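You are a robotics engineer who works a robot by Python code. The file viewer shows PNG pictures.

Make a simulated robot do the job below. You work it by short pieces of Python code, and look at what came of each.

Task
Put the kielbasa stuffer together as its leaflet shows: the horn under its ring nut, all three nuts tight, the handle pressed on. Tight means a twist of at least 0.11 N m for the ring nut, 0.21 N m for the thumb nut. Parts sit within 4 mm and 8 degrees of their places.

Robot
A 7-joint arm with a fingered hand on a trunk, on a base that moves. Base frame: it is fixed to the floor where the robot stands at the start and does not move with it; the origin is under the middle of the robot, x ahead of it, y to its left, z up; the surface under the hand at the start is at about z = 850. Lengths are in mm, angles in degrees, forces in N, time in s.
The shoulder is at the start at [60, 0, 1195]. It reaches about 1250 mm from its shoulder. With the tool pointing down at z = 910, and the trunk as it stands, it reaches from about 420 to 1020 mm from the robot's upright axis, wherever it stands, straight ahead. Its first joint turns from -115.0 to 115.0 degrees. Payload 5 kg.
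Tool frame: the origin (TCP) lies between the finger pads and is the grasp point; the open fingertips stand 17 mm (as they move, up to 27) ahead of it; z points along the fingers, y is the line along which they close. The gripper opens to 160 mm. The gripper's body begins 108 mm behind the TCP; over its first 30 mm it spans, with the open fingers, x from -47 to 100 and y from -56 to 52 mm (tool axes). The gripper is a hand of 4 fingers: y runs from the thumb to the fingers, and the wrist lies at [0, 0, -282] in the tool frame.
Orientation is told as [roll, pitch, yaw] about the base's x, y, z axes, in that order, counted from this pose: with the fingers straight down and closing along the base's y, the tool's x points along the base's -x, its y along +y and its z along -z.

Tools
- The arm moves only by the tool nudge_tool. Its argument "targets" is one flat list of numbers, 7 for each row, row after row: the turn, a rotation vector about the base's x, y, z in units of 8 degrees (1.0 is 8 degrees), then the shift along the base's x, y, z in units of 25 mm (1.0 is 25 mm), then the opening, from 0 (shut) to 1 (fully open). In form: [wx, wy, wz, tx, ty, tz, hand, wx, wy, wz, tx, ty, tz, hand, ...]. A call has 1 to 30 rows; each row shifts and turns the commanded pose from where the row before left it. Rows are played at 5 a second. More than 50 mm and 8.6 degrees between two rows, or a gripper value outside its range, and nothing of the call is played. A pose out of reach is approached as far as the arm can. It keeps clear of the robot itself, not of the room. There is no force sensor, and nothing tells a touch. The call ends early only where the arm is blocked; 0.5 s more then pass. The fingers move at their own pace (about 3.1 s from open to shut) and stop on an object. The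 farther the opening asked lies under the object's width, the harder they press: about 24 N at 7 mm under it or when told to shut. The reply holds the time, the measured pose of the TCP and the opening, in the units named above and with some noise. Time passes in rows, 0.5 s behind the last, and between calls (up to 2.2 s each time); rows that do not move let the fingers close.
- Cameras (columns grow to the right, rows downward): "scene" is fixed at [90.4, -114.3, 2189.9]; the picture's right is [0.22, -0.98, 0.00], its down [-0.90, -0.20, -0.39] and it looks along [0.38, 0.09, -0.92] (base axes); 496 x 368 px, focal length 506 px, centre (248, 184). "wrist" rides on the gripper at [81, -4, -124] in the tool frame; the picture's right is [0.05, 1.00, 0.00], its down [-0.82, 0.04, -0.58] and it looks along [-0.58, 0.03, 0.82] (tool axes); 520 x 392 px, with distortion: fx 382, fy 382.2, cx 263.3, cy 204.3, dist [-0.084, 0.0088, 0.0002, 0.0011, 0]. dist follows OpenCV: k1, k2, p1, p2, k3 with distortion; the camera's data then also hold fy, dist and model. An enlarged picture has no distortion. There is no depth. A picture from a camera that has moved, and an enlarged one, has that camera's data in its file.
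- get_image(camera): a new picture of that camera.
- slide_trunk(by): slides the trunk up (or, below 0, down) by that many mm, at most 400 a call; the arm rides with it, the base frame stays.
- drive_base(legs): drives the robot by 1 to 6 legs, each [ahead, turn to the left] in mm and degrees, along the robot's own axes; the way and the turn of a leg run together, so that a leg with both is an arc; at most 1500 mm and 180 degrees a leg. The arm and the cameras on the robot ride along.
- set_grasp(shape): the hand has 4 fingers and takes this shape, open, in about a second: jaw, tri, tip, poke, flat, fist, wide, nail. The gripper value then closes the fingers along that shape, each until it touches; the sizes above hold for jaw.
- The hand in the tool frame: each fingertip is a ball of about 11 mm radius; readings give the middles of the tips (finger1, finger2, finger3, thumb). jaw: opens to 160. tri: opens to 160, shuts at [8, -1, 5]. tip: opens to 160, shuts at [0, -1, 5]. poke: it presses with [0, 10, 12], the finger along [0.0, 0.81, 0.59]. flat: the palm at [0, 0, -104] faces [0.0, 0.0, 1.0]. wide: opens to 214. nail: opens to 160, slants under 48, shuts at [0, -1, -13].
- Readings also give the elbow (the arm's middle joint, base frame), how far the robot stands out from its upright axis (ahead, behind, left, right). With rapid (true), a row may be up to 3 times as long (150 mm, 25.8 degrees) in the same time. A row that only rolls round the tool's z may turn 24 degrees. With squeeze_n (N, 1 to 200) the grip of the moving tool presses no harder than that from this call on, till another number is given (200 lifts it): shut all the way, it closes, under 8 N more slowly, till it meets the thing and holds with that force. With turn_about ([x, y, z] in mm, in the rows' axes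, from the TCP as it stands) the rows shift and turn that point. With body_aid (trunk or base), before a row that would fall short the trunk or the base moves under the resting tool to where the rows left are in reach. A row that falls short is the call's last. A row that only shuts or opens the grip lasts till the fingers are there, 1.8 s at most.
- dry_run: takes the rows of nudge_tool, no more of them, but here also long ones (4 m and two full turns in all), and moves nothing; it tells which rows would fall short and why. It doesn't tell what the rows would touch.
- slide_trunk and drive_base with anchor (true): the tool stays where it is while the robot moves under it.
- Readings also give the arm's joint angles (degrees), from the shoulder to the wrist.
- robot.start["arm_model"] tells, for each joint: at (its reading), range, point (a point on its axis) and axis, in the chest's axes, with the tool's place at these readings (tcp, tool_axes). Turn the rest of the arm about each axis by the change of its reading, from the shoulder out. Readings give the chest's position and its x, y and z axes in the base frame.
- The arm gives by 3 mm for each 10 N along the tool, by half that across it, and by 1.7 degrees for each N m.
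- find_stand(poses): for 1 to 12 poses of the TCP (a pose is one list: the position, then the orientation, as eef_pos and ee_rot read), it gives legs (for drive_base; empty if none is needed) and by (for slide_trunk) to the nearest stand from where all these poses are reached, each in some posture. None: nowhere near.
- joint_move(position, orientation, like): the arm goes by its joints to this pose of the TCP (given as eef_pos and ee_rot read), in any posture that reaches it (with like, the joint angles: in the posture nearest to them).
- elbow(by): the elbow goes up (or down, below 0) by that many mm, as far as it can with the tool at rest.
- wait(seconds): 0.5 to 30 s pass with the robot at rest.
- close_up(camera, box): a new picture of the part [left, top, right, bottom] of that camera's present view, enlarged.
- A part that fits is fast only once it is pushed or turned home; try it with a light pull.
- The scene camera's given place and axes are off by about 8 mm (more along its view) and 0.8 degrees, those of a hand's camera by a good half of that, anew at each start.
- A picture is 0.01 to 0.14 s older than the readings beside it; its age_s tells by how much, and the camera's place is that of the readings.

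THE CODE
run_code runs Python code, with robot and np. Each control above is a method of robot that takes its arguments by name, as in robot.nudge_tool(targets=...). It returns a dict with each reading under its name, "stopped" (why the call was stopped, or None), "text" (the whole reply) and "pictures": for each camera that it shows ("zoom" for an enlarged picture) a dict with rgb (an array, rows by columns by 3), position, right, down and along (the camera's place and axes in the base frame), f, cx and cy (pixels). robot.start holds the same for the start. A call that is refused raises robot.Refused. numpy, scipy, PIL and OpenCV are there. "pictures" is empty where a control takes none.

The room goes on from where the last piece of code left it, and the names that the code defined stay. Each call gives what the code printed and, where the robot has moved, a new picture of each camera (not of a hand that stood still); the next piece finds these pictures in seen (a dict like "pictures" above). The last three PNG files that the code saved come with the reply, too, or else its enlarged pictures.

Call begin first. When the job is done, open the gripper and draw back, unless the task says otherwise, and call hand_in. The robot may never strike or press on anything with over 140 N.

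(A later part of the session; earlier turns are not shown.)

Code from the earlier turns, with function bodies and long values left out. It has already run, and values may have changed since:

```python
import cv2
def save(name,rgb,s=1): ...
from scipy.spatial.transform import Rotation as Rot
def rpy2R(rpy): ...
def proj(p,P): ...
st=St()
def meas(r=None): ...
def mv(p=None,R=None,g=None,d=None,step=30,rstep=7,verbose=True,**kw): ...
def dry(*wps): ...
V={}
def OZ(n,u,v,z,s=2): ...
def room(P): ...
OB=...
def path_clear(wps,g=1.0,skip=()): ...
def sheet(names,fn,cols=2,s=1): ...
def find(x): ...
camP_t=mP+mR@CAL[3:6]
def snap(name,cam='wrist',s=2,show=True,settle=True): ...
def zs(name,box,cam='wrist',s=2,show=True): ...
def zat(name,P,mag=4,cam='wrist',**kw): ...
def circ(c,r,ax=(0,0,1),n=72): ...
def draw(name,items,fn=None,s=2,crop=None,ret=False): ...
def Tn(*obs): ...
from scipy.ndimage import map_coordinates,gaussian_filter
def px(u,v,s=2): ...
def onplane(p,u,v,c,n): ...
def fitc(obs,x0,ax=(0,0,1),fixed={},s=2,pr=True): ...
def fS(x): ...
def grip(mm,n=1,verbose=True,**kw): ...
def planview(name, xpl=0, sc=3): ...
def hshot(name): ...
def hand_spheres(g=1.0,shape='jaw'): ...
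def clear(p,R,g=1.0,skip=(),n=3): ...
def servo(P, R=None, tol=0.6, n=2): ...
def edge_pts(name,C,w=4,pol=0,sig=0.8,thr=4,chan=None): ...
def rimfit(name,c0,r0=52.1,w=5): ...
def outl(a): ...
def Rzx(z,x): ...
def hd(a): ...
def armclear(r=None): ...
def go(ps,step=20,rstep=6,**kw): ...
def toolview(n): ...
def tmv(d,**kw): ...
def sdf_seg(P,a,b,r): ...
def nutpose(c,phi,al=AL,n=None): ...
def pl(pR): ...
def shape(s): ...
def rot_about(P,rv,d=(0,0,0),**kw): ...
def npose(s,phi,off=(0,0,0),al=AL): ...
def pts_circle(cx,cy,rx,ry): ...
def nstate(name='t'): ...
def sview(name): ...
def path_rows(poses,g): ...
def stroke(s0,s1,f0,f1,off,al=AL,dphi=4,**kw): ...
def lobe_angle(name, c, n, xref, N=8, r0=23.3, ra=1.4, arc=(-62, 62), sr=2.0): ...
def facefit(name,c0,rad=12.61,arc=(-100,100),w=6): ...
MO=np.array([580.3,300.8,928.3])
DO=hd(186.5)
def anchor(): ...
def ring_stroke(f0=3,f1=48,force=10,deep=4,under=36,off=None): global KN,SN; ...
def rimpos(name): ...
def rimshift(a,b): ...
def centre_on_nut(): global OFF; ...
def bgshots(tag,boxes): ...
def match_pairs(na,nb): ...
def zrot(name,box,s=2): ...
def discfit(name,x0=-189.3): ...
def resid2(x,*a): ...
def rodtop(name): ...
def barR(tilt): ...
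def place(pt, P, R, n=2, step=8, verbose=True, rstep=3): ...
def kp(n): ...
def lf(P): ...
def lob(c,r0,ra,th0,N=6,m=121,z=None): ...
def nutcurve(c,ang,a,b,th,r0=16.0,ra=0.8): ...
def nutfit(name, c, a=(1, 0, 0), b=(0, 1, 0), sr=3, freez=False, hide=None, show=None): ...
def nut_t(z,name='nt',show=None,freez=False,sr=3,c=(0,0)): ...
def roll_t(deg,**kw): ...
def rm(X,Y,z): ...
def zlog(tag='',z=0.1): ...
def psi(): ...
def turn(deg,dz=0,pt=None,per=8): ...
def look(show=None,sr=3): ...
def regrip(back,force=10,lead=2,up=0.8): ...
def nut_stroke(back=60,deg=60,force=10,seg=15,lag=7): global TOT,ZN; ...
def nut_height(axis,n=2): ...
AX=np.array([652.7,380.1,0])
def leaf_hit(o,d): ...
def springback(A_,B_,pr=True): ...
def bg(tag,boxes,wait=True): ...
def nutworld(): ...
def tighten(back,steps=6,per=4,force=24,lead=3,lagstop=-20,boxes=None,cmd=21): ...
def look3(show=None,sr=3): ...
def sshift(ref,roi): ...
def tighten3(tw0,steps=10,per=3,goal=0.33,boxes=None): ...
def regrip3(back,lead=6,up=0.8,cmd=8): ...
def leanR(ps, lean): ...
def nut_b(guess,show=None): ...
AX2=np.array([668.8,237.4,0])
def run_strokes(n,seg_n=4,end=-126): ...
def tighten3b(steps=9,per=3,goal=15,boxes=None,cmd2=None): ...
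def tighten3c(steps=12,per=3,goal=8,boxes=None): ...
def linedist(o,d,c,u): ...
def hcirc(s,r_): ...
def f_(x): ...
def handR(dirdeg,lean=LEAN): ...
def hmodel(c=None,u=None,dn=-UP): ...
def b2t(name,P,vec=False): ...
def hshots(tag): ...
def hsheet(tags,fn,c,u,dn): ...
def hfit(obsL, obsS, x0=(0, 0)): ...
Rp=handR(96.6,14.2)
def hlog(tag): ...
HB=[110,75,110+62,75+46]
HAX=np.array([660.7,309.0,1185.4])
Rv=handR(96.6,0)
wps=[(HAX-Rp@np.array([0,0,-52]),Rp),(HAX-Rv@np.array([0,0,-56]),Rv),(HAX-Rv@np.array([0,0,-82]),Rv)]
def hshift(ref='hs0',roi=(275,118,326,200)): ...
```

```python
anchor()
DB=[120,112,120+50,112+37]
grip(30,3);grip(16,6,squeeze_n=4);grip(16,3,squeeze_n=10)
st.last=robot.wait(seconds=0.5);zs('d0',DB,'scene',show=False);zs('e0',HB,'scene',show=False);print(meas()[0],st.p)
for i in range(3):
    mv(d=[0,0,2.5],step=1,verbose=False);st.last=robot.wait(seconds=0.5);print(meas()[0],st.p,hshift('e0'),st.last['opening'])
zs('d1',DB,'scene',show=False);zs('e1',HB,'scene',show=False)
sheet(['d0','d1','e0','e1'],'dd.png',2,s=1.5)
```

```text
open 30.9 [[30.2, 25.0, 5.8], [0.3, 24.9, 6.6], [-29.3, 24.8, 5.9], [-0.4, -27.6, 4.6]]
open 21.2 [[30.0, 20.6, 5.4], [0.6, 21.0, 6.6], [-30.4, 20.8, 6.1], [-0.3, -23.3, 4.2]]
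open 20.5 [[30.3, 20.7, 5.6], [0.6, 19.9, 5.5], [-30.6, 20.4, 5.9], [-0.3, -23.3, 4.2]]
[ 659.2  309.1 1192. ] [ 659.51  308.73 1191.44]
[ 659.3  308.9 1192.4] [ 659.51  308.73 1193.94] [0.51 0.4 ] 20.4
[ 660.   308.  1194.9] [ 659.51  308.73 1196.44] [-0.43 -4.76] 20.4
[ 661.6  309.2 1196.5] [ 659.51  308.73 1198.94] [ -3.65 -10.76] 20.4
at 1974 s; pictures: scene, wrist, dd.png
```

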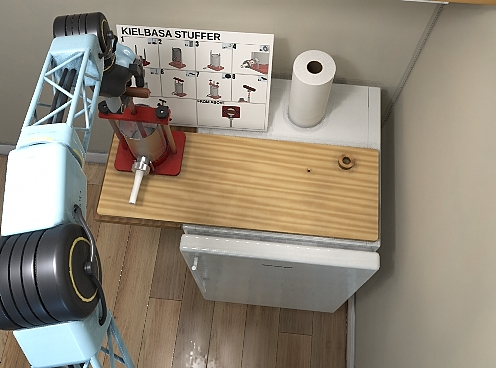

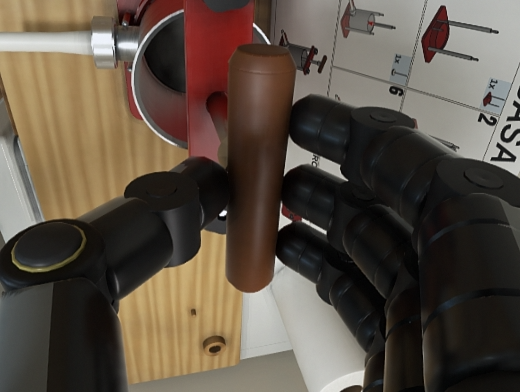

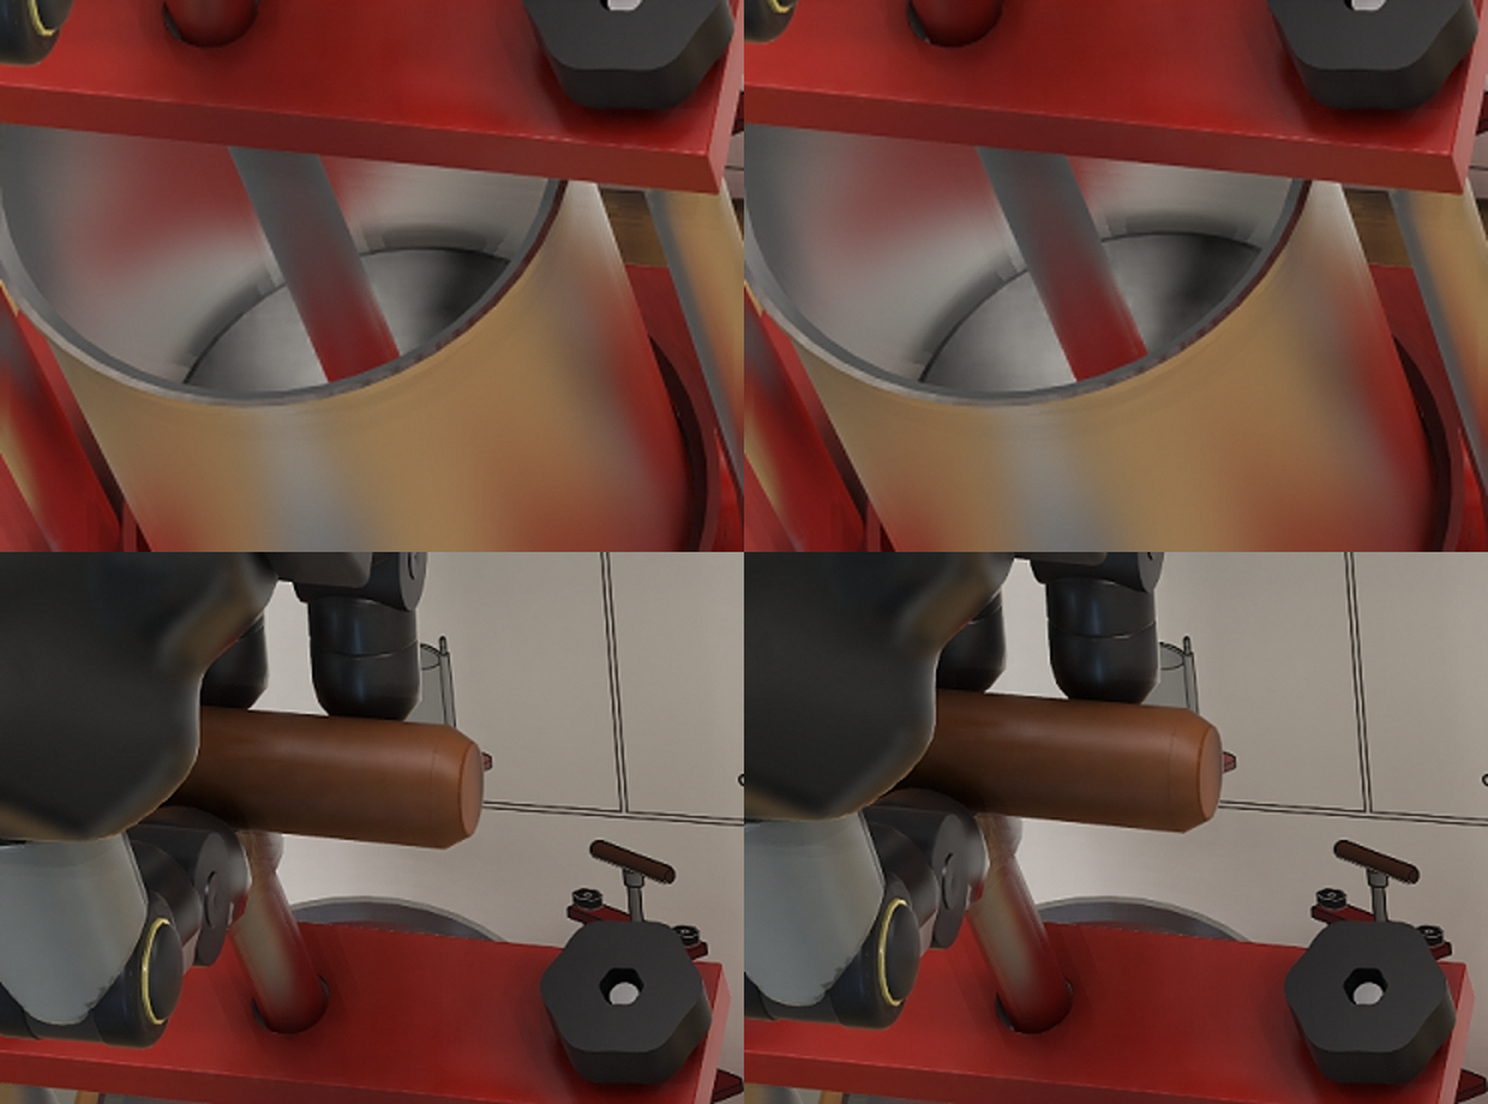

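```python
for dz in (-3,-3,-2.5,-2):
    mv(d=[0,0,dz],step=1,verbose=False);print(meas()[0],st.p)
mv(d=[0,0,2.5],step=2,verbose=False)
grip(40,3,squeeze_n=24);grip(72,3);anchor();st.last=robot.wait(seconds=0.5)
print(hshift());zs('d2',DB,'scene',show=False)
# out along the tool axis, then back toward the robot
mv(d=-Rp[:,2]*38,step=10);print(armclear())
go([([560,300,1235],Rp),([480,120,1200],rpy2R([0,0,-83.4]))],step=20)
zs('fin1',[85,75,85+120,75+140],'scene');sheet(['d0','d2'],'dd.png',2,s=1.5)
```

```text
[ 661.8  309.6 1193.8] [ 659.51  308.73 1195.94]
[ 661.   309.  1192.3] [ 659.51  308.73 1192.94]
[ 660.8  309.1 1191.9] [ 659.51  308.73 1190.44]
[ 660.7  307.6 1191.2] [ 659.51  308.73 1188.44]
open 39.4 [[29.7, 31.2, 5.9], [0.3, 29.4, 6.7], [-30.0, 30.3, 5.6], [-0.2, -33.9, 3.3]]
open 71.0 [[29.6, 45.8, 7.3], [0.0, 46.4, 6.9], [-30.2, 45.9, 5.9], [0.6, -47.8, 4.2]]
[ 0.08 -0.65]
t=1982.0 pos [ 652.1  307.6 1225.7] rot [ 14.1   0.4 -83.4] open 71.0 | err [ 1.52 -0.25 -1.82] [ 0.04  0.06 -0.06] | stop None
[(59, 'shelf'), (256, 'handle'), (279, 'rod')]
t=1983.4 pos [ 560.3  299.8 1234.3] rot [ 14.4  -0.1 -83.1] open 71.1 | err [ 0.3 -0.2 -0.7] [-0.08 -0.21  0.3 ] | stop None
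    elbow [77.5, 133.2, 1641.2] [-38.6, 22.4, -16.6, 90.8, 2.5, 53.8, 15.7] [(153, 'shelf'), (298, 'handle'), (317, 'rod')]
t=1986.0 pos [ 480.2  119.5 1199.5] rot [  0.2  -0.2 -83.4] open 71.1 | err [ 0.2 -0.5 -0.5] [-0.18 -0.22  0.  ] | stop None
    elbow [54.8, 69.4, 1665.1] [-27.8, 16.4, -19.3, 103.1, 5.8, 61.4, -0.4] [(184, 'shelf'), (312, 'handle'), (344, 'rod')]
at 1986 s; pictures: scene, wrist, fin1.png, dd.png
```

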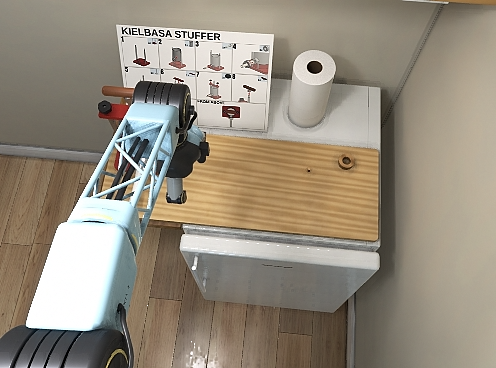

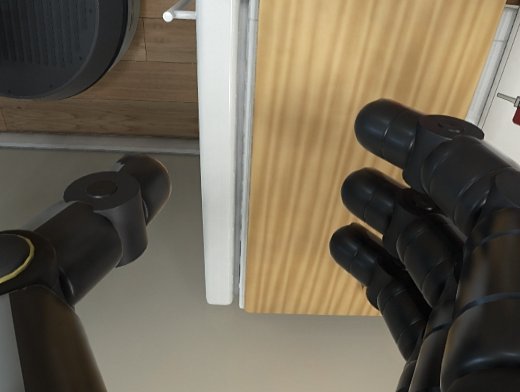

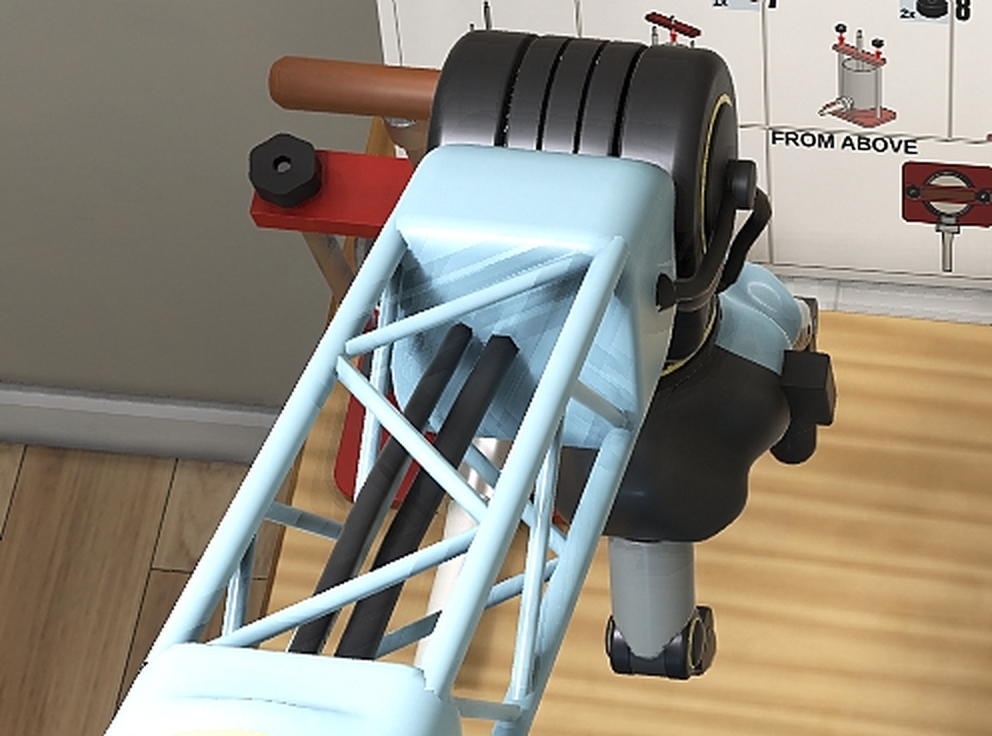

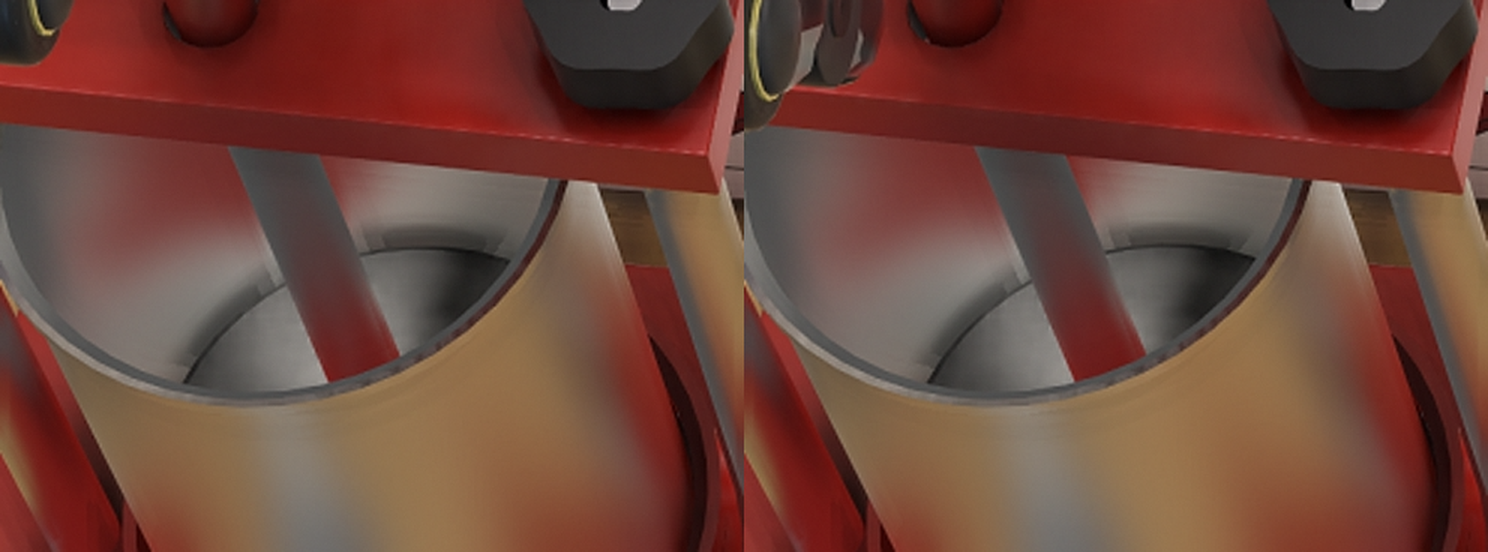

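```python
grip(150,8)
pa=np.array([*(MO+DO*85)[:2],1000]);Ra=rpy2R([0,0,6.5])
wps=[([470,200,1130],[0,0,-40]),(pa+[0,0,60],Ra),(pa,Ra)];dry(*wps);path_clear(wps,0.94)
ok=go(wps,step=20,rstep=8)
snap('i1',show=False)
BCn=np.array([661.2,309.0,0]);D6=hd(186.55)
nom=[np.array([BCn+D6*s+[0,0,928.3] for s in np.linspace(50,190,15)])]
draw('i1',nom+[circ(BCn+[0,0,1052.5],53)])
zat('i1z',MO+[0,0,0]-DO*10,3.5,show=False);draw('i1z',nom)
```

```text
open 148.6 [[30.0, 85.3, 5.7], [0.1, 84.4, 6.2], [-30.6, 84.9, 6.5], [-0.1, -88.1, 4.1]]
every row is in reach
fingertips at the last pose, as now bent (base frame): [[457.0, 371.0, 994.0], [487.0, 374.0, 994.0], [516.0, 378.0, 994.0], [506.0, 203.0, 995.0]]
[ 470.  200. 1130.] [(89, 'nR', 6), (92, 'bar', 6), (92, 'handle', 7)]
[ 495.85  291.18 1060.  ] [(69, 'barrel', 6), (89, 'bar', 7), (92, 'nR', 7)]
[ 495.85  291.18 1000.  ] [(83, 'barrel', 3), (83, 'ring', 6), (88, 'horn', 6)]
t=1991.0 pos [ 470.3  196.5 1129.6] rot [ -0.1  -0.3 -40. ] open 148.6 | err [ 0.3 -3.5 -0.4] [-0.27 -0.17 -0.  ] | stop None
    elbow [88.4, 93.9, 1652.2] [-27.8, 20.6, -10.5, 105.9, 4.2, 53.7, -34.8] [(196, 'shelf'), (240, 'handle'), (265, 'rod')]
t=1992.7 pos [ 494.5  289.4 1059.8] rot [0.2 0.  6.5] open 148.6 | err [-1.35 -1.78 -0.2 ] [ 0.2   0.02 -0.  ] | stop None
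    elbow [154.4, 122.3, 1604.0] [-24.3, 30.5, 2.0, 99.6, -1.0, 49.8, -70.1] [(162, 'handle'), (177, 'rod'), (196, 'shelf')]
t=1993.8 pos [496.1 291.3 999.9] rot [0.2 0.  6.4] open 148.6 | err [ 0.25  0.12 -0.1 ] [ 0.2   0.02 -0.1 ] | stop None
    elbow [180.2, 133.3, 1582.0] [-25.2, 34.7, 0.8, 101.4, -0.3, 43.8, -70.6] [(125, 'handle'), (137, 'rod'), (179, 'nL')]
at 1994 s; pictures: scene, wrist, i1.png, i1z.png
```

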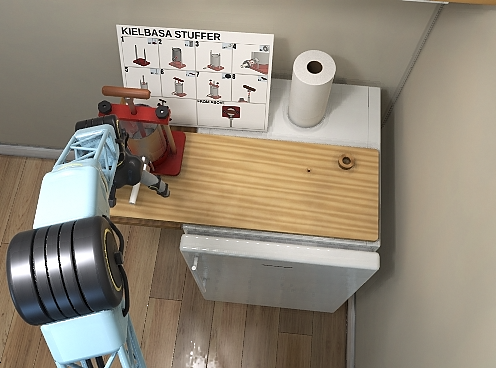

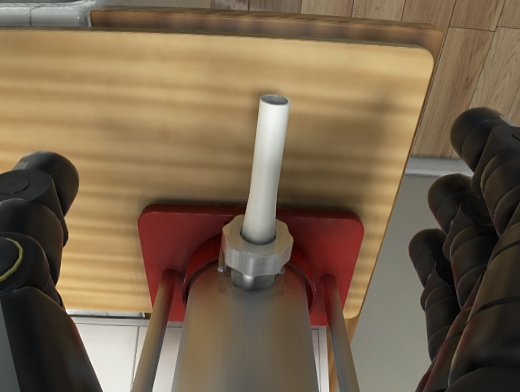

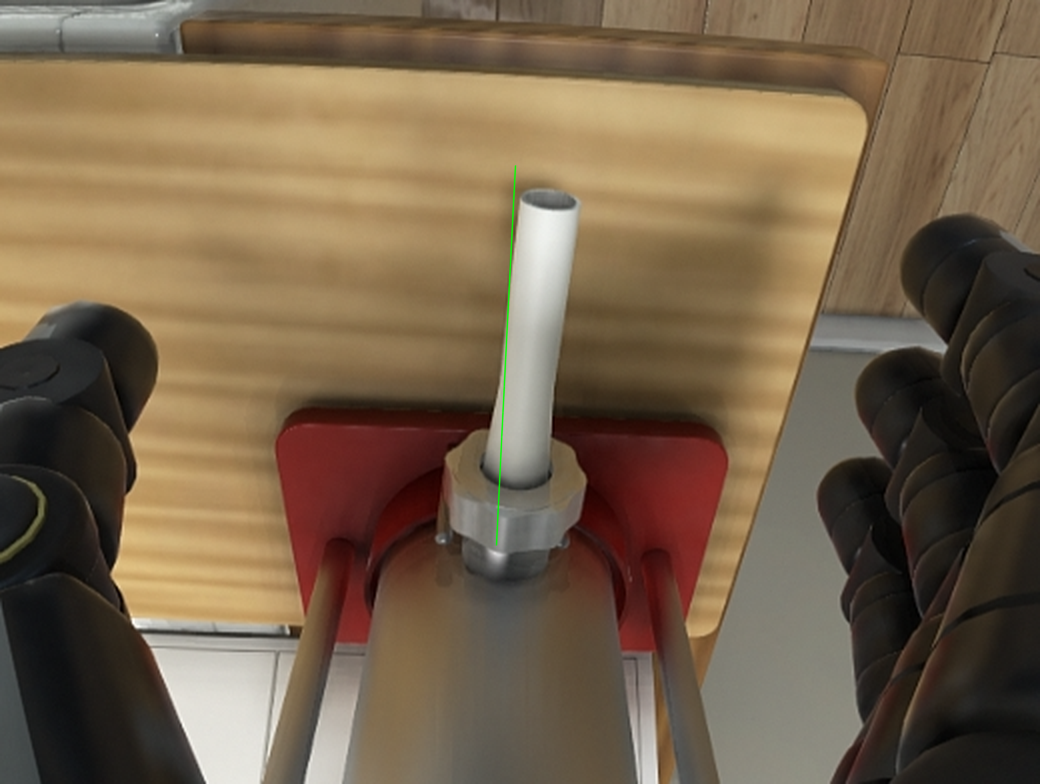

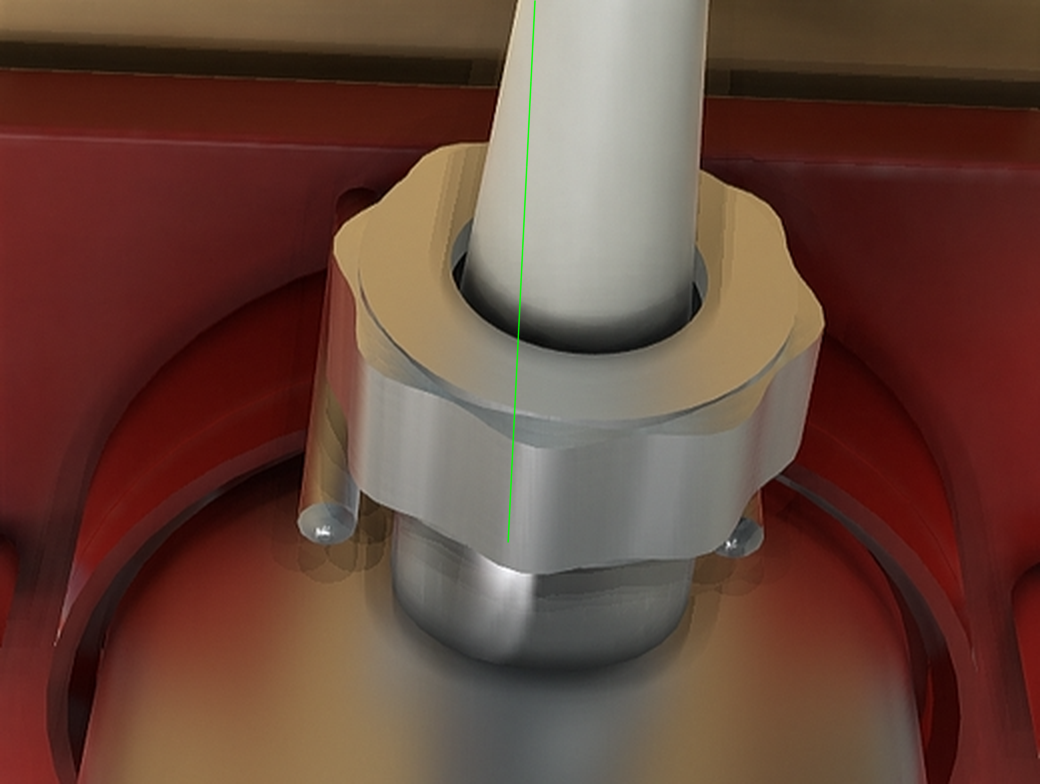

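```python
def rim_in(n,c0,r0=53.0,z=1052.5,w=3):
    x=np.array([c0[0],c0[1],z,r0])
    for it in range(2):
        pts=edge_pts(n,circ(x[:3],x[3],(0,0,1),120),w=w,thr=8);x=fitc([(n,[((p[0]+.5)*2-.5,(p[1]+.5)*2-.5) for p in pts])],x,fixed={2:z},pr=it==1)
    return x
x=fitc([('b8',[(345,215),(352,160),(378,105),(362,270),(395,317),(688,165),(672,118),(650,88),(640,325)])],[659,308,1052.5,53],fixed={2:1052.5})
draw('b8',[circ(x[:3],x[3])],fn='rim.png');print('offset room',room(x[:3]-[661.24,308.95,1052.5]))
pinR=OZ('i1z',324,524,934);pinL=OZ('i1z',739,538,934);print(pinR,pinL,(pinR+pinL)/2)
tip=OZ('i1',550,199,928.3);nutc=OZ('i1z',581,268,928.3);outl_=OZ('i1z',543,575,928.3);pm=(pinR+pinL)/2
for n,P in (('tip',tip),('nut',nutc),('outlet',outl_)): print(n,P,np.round(room(P-pm)[0,:2],1))
pR=OZ('i1',337,552,879);pL=OZ('i1',655,562,879);print(pR,pL,np.round(room((pR+pL)/2-pm)[0,:2],1))
```

```text
[ 659.6   308.69 1052.5    51.7 ] rms 0.40
offset room [[-1.66 -0.07  0.  ]]
[606.31 283.63 934.  ] [601.48 326.   934.  ] [603.9  304.82 934.  ]
tip [480.05 298.2  928.3 ] [-123.8    7.2]
nut [573.33 304.79 928.3 ] [-30.4   3.4]
outlet [615.84 307.78 928.3 ] [12.2  1.6]
[677.75 237.67 879.  ] [660.31 385.12 879.  ] [65.5 -0.7]
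at 1994 s; pictures: rim.png
```

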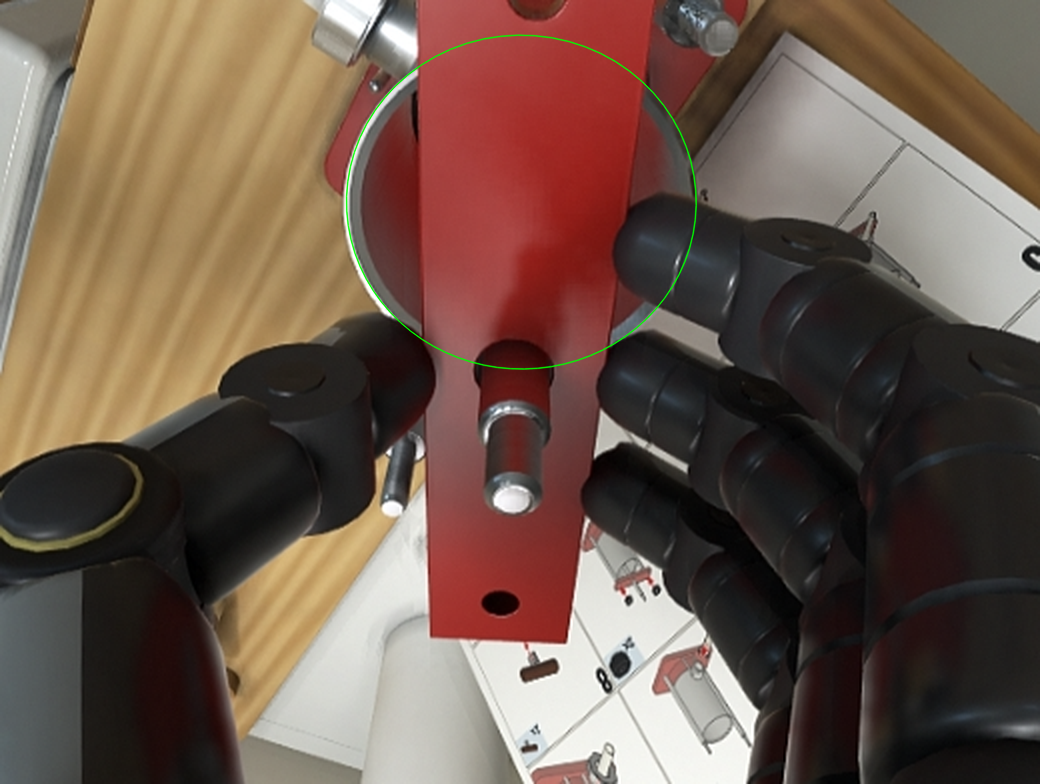

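```python
TIP0=np.array([480.05,298.2,928.3])-hd(96.5)*1.0
grip(50,6)
pb=TIP0+DO*12;pb[2]=934
wps=[(pb+[0,0,45],Ra),(pb,Ra)];path_clear(wps,0.31)
ok=go(wps,step=10)
snap('j0');print(st.last['fingertips']);zs('j0z',[205,170,205+104,170+78.4])
```

```text
open 49.8 [[29.3, 35.6, 5.9], [0.1, 34.8, 6.2], [-29.8, 35.2, 5.9], [-0.1, -38.1, 4.4]]
[468.24 295.85 979.  ] [(36, 'horn', 21), (54, 'ring', 6), (77, 'barrel', 6)]
[468.24 295.85 934.  ] [(13, 'horn', 21), (51, 'board', 6), (52, 'ring', 6)]
t=1998.8 pos [468.3 292.1 978.5] rot [ 0.2 -0.1  6.4] open 49.8 | err [ 0.06 -3.75 -0.5 ] [ 0.21 -0.08 -0.1 ] | stop None
    elbow [174.4, 139.2, 1584.0] [-26.4, 34.3, 1.0, 105.6, -0.5, 40.0, -69.0] [(141, 'handle'), (150, 'rod'), (183, 'nL')]
t=2000.2 pos [468.2 294.9 933.7] rot [0.2 0.  6.4] open 49.8 | err [-0.04 -0.95 -0.3 ] [ 0.2   0.02 -0.1 ] | stop None
    elbow [195.3, 149.2, 1560.9] [-26.2, 38.1, 1.2, 106.0, -0.9, 35.8, -68.7] [(128, 'handle'), (135, 'rod'), (156, 'bar')]
[[29.3, 35.6, 5.9], [0.1, 34.8, 6.2], [-29.8, 35.2, 5.9], [-0.1, -38.1, 4.4]]
at 2001 s; pictures: scene, wrist, j0.png, j0z.png
```

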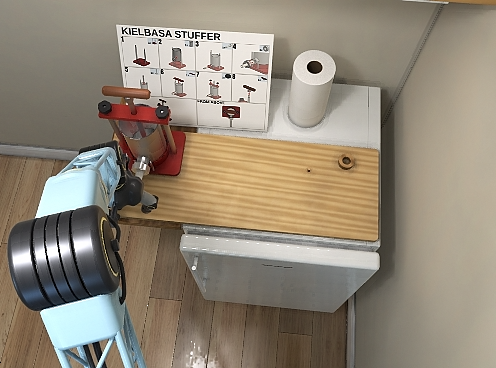

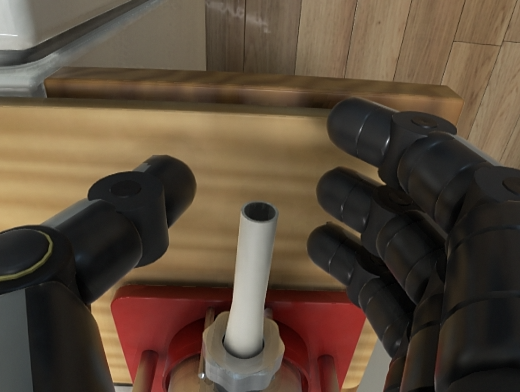

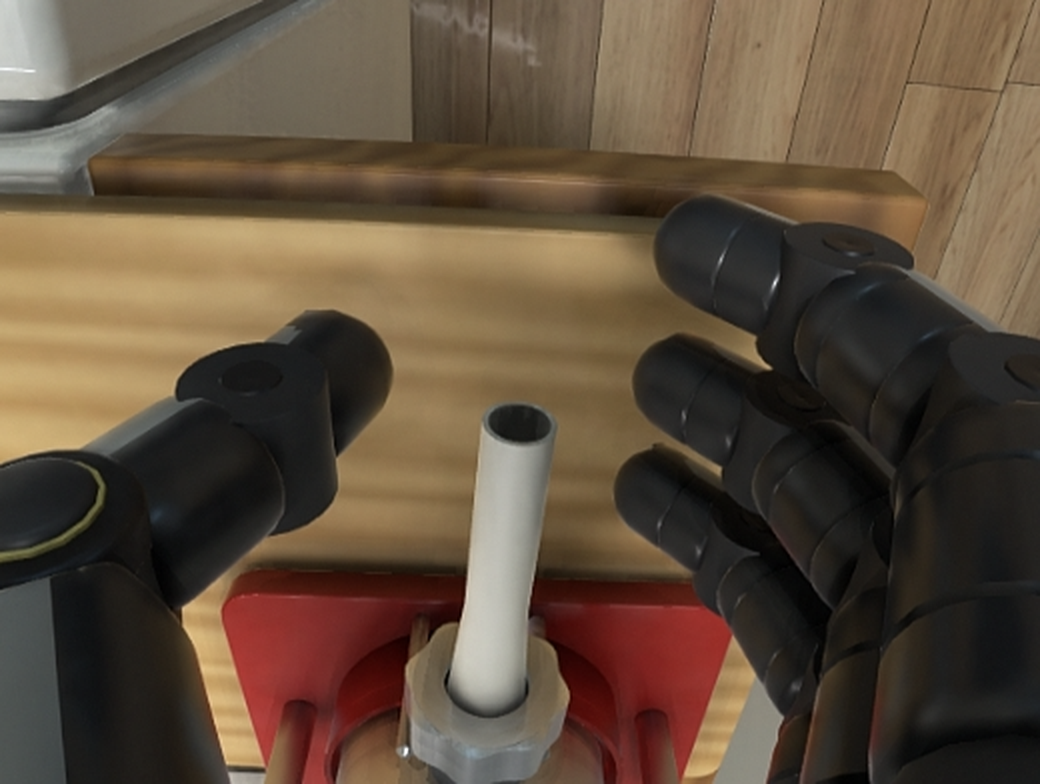

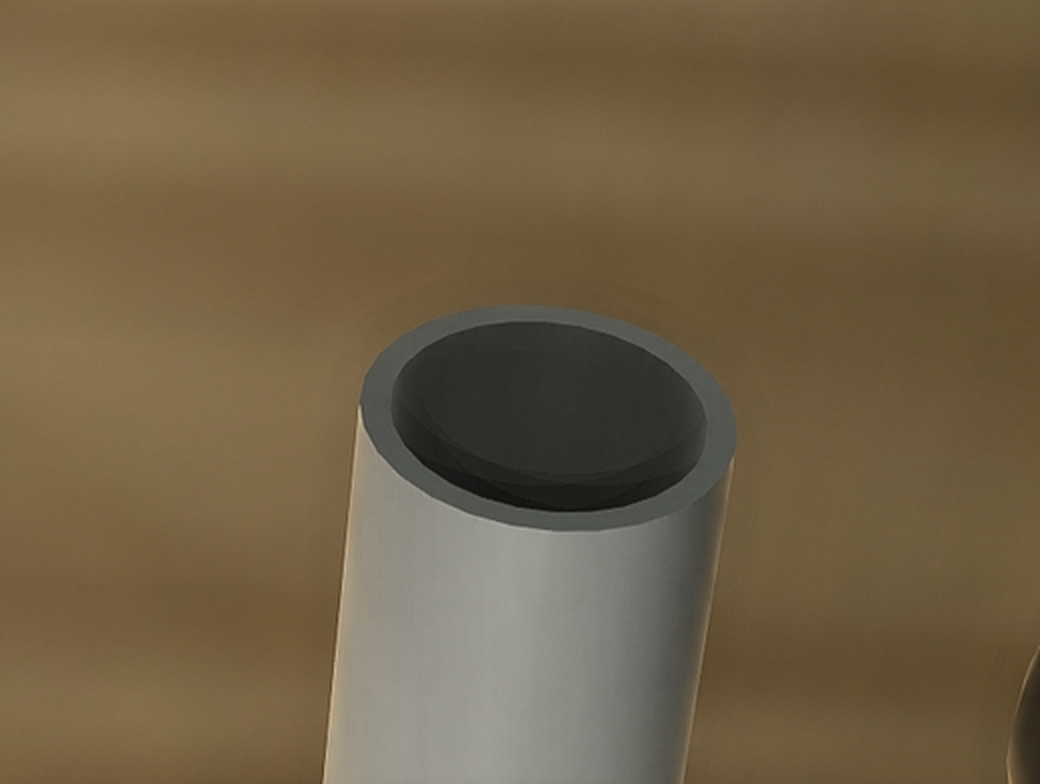

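```python
def horn_tip(guess):
    st.last=robot.wait(seconds=0.5);zat('jt',guess,5,show=False);p=V['jt']
    tp,tR=meas();best=None
    from scipy.optimize import minimize
    g=gaussian_filter(p['rgb'].astype(float).mean(2),1.0)
    def sc(x):
        c=np.array(guess)+hd(6.5)*x[0]+hd(96.5)*x[1];o=[]
        for rr in (7.4,6.0):
            uv=proj(p,circ(c,rr,DO,48));o.append(map_coordinates(g,[uv[:,1],uv[:,0]],order=1,mode='nearest'))
        return -np.mean(np.clip(o[0]-o[1],-30,30))
    b=min((sc([a,c]),a,c) for a in np.arange(-4,4.1,.5) for c in np.arange(-5,5.1,.5))
    r=minimize(sc,b[1:],method='Nelder-Mead');return np.array(guess)+hd(6.5)*r.x[0]+hd(96.5)*r.x[1],-r.fun
g0=OZ('j0z',548,417,928.3);t0_,s_=horn_tip(g0);print(g0,t0_,s_);tcur=t0_
for dy in (10,4,3,2,2,1.5,1.5,1.5,1,1):
    mv(d=-hd(96.5)*dy,step=2,verbose=False);tcur,s_=horn_tip(tcur);m=room(tcur-t0_)[0]
    print('moved',np.round(m[:2],1),'score %.0f'%s_,st.last['fingertips'][2],np.round(meas()[0]-st.p,1))
    if m[1]<-6.3: break
snap('j1')
```

```text
[480.54 298.22 928.3 ] [480.23 298.19 928.3 ] 30.0
moved [-0.6 -0.4] score 27 [-29.8, 35.2, 5.9] [ 0.2 -1.2 -0.9]
moved [-1.7 -0.8] score 25 [-29.8, 35.2, 5.9] [-0.4 -1.6  0.8]
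moved [-1.2 -1. ] score 24 [-29.7, 35.4, 6.0] [-0.3 -0.8 -0.3]
moved [-1.2 -2.3] score 22 [-29.5, 37.6, 6.7] [ 0.7 -1.7  0.3]
moved [-1.5 -6.3] score 26 [-30.2, 34.6, 6.9] [-0.2 -2.3 -0.8]
at 2008 s; pictures: scene, wrist, j1.png
```

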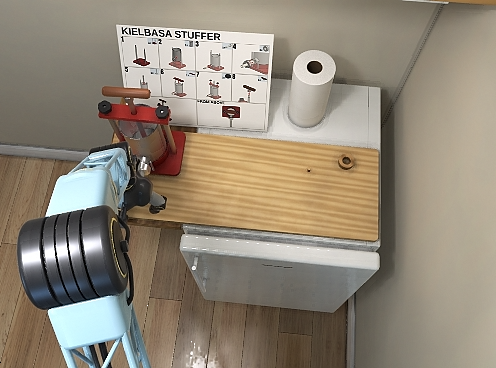

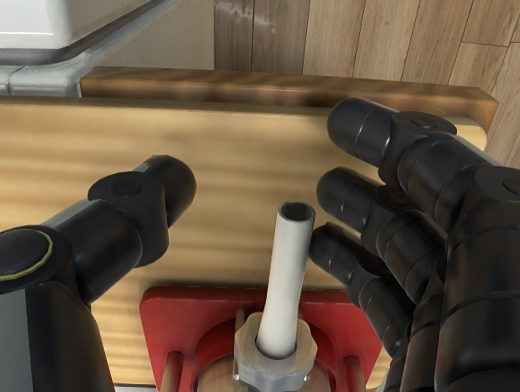

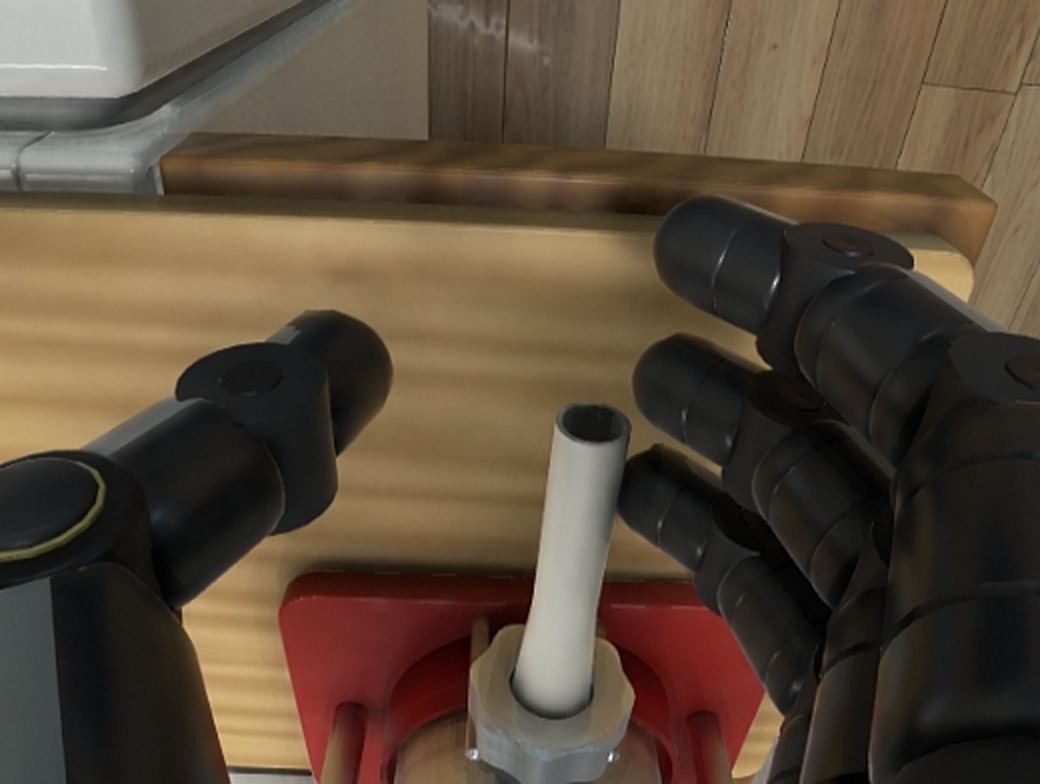

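```python
mv(d=hd(96.5)*14,step=5,verbose=False);mv(d=[0,0,50],step=12,verbose=False);grip(150,8,False)
go([(pa,Ra)],step=15)
snap('i2',show=False);draw('i2',nom)
zat('i2z',MO+[0,0,0]-DO*10,3.5,show=False);draw('i2z',nom)
zs('i2s',[85,75,85+140,75+104],'scene')
```

```text
t=2015.1 pos [497.3 289.5 999.5] rot [ 0.3 -0.1  6.4] open 150.0 | err [ 1.45 -1.68 -0.5 ] [ 0.31 -0.07 -0.1 ] | stop None
    elbow [183.9, 133.9, 1582.4] [-24.0, 34.7, 2.2, 101.3, -1.4, 44.0, -69.8] [(124, 'handle'), (136, 'rod'), (178, 'nR')]
at 2016 s; pictures: scene, wrist, i2.png, i2z.png, i2s.png
```

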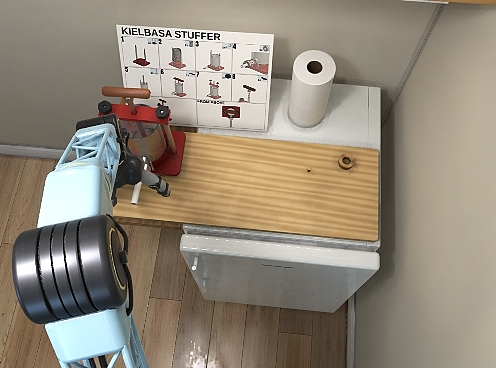

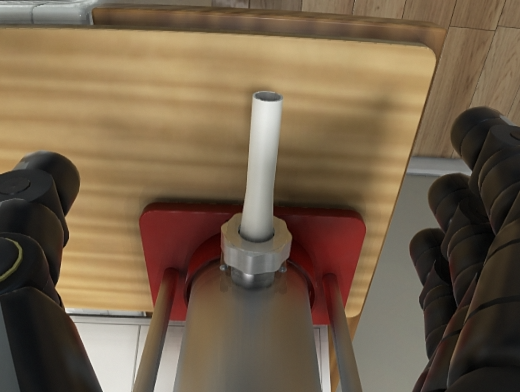

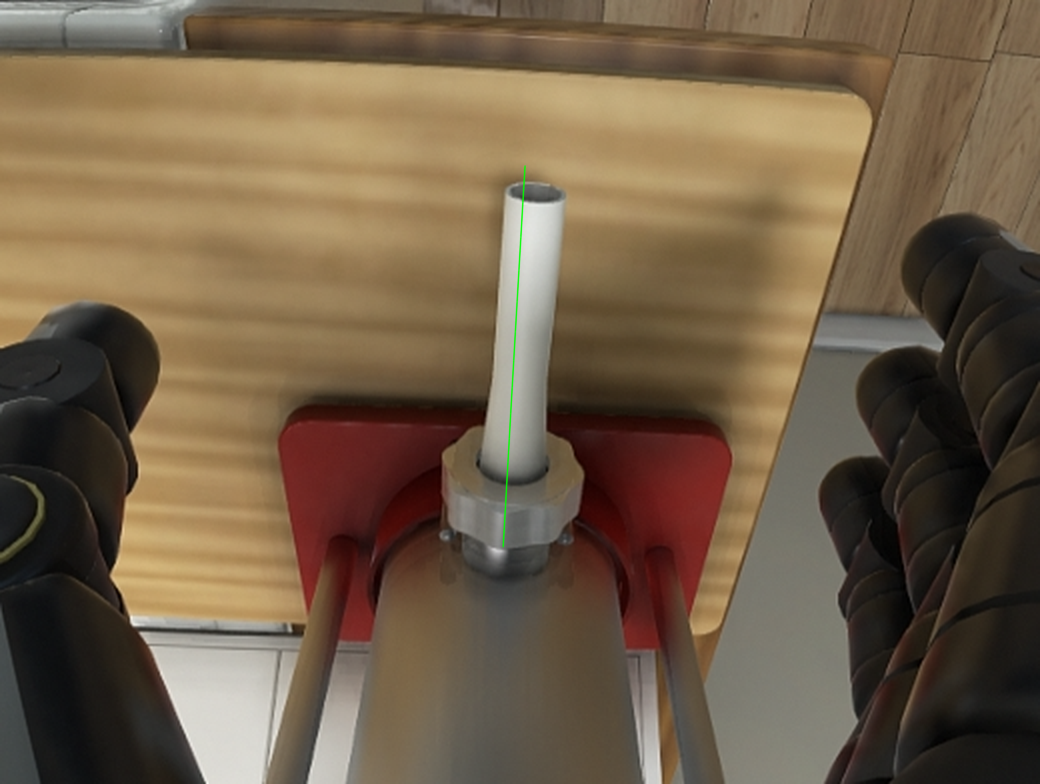

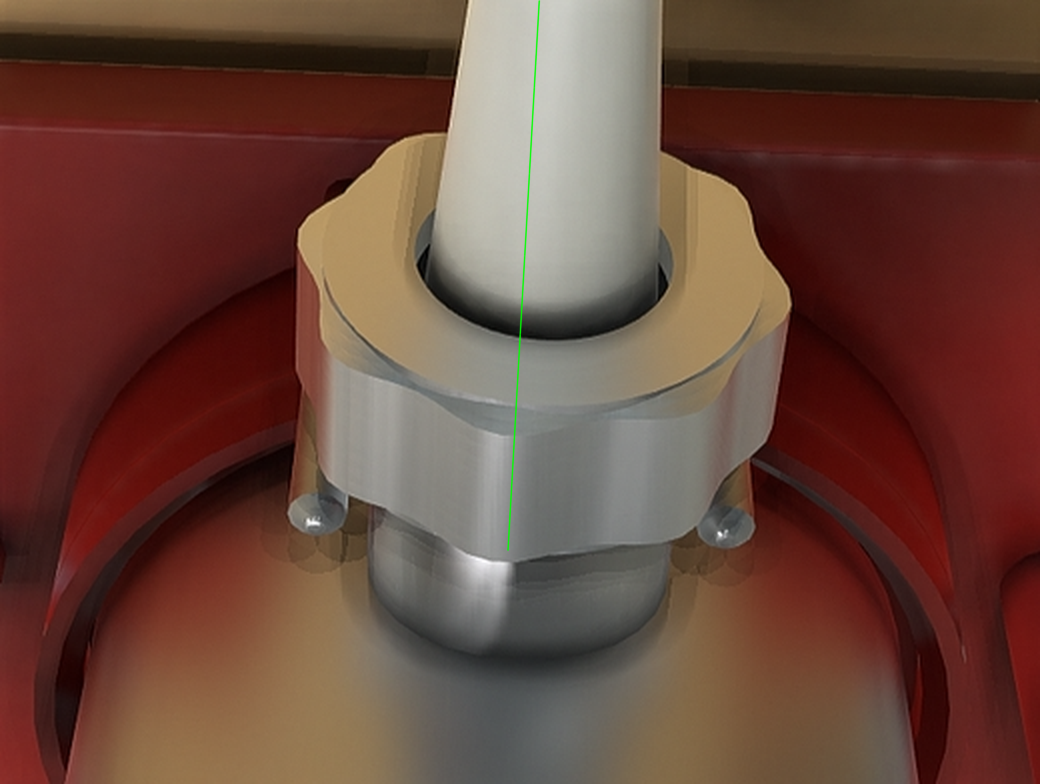

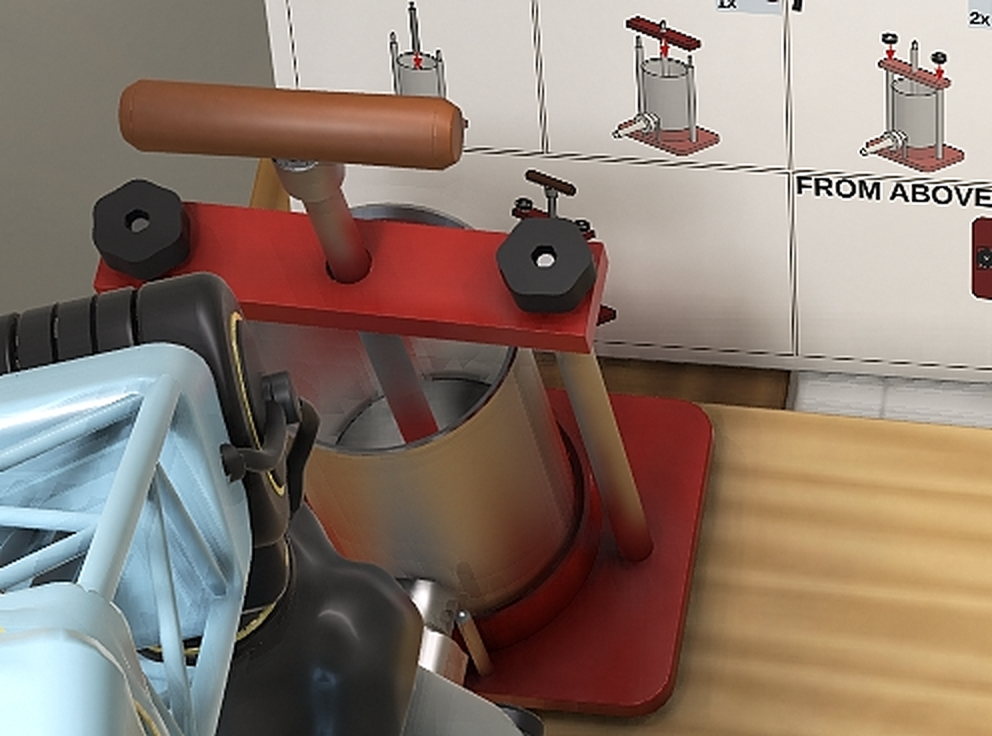

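```python
print('handle dir',np.degrees(np.arctan2(*(OZ('i2s',128,116,1185)-OZ('i2s',452,131,1185))[1::-1])),'nuts dir',np.degrees(np.arctan2(*(OZ('i2s',137,221,1113)-OZ('i2s',545,258,1113))[1::-1])))
print('tip',np.round(room(OZ('i2',535,192,928.3)-(OZ('i2z',314,514,934)+OZ('i2z',727,527,934))/2)[0,:2],1))
Rq=Ra@Rot.from_rotvec([0,-50,0],degrees=True).as_matrix()
camt=rm(440,233.5,1108);pq=camt-Rq@camP_t;print(pq,room(pq),np.round(Rq[:,2],2))
wps=[(pa+[0,0,100],Ra),(pq,Rq)];dry(*wps);path_clear(wps,0.94)
```

```text
handle dir 99.1511648281428 nuts dir 96.33876398786121
tip [-122.9    1.8]
[ 563.91  302.33 1090.56] [[ 594.1   237.59 1090.56]] [ 0.76  0.09 -0.64]
every row is in reach
fingertips at the last pose, as now bent (base frame): [[541.0, 385.0, 1063.0], [560.0, 387.0, 1086.0], [578.0, 389.0, 1109.0], [577.0, 215.0, 1087.0]]
[ 495.85  291.18 1100.  ] [(83, 'barrel', 3), (83, 'ring', 6), (88, 'horn', 11)]
[ 563.91  302.33 1090.56] [(45, 'bar', 6), (48, 'nL', 6), (58, 'postL', 6)]
at 2016 s; pictures: scene, wrist
```

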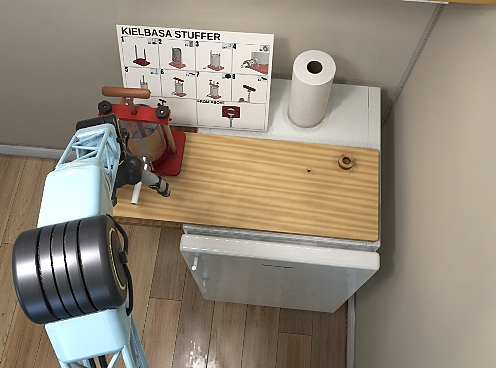

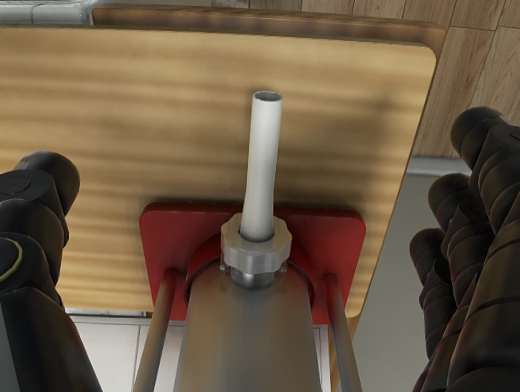

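```python
ok=go(wps,step=15,rstep=6)
snap('v0',show=False);save('v0.png',V['v0']['rgb'][::-1,::-1],2)
names=[]
for n,P in (('vL',[*AX[:2],1098]),('vR',[*AX2[:2],1098]),('vH',[660.5,309,1165])):
    zat(n,np.array(P),4.5,show=False);V[n+'f']=dict(V[n],rgb=V[n]['rgb'][::-1,::-1]);names.append(n+'f')
sheet(names,'side.png',3)
```

```text
t=2017.5 pos [ 496.   289.7 1098.3] rot [ 0.3 -0.2  6.4] open 150.0 | err [ 0.15 -1.48 -1.7 ] [ 0.32 -0.17 -0.1 ] | stop None
    elbow [137.0, 110.2, 1619.0] [-24.6, 27.9, 1.5, 98.2, -0.6, 53.7, -70.4] [(175, 'shelf'), (190, 'handle'), (206, 'rod')]
t=2020.2 pos [ 565.   300.3 1091.5] rot [  0.6 -50.    6.4] open 150.0 | err [ 1.09 -2.03  0.94] [0.38 0.04 0.36] | stop None
    elbow [8.7, 293.7, 1583.7] [-74.5, 36.0, -53.9, 122.3, -22.1, -12.9, -34.5] [(257, 'handle'), (265, 'rod'), (285, 'barrel')]
at 2021 s; pictures: scene, wrist, v0.png, side.png
```

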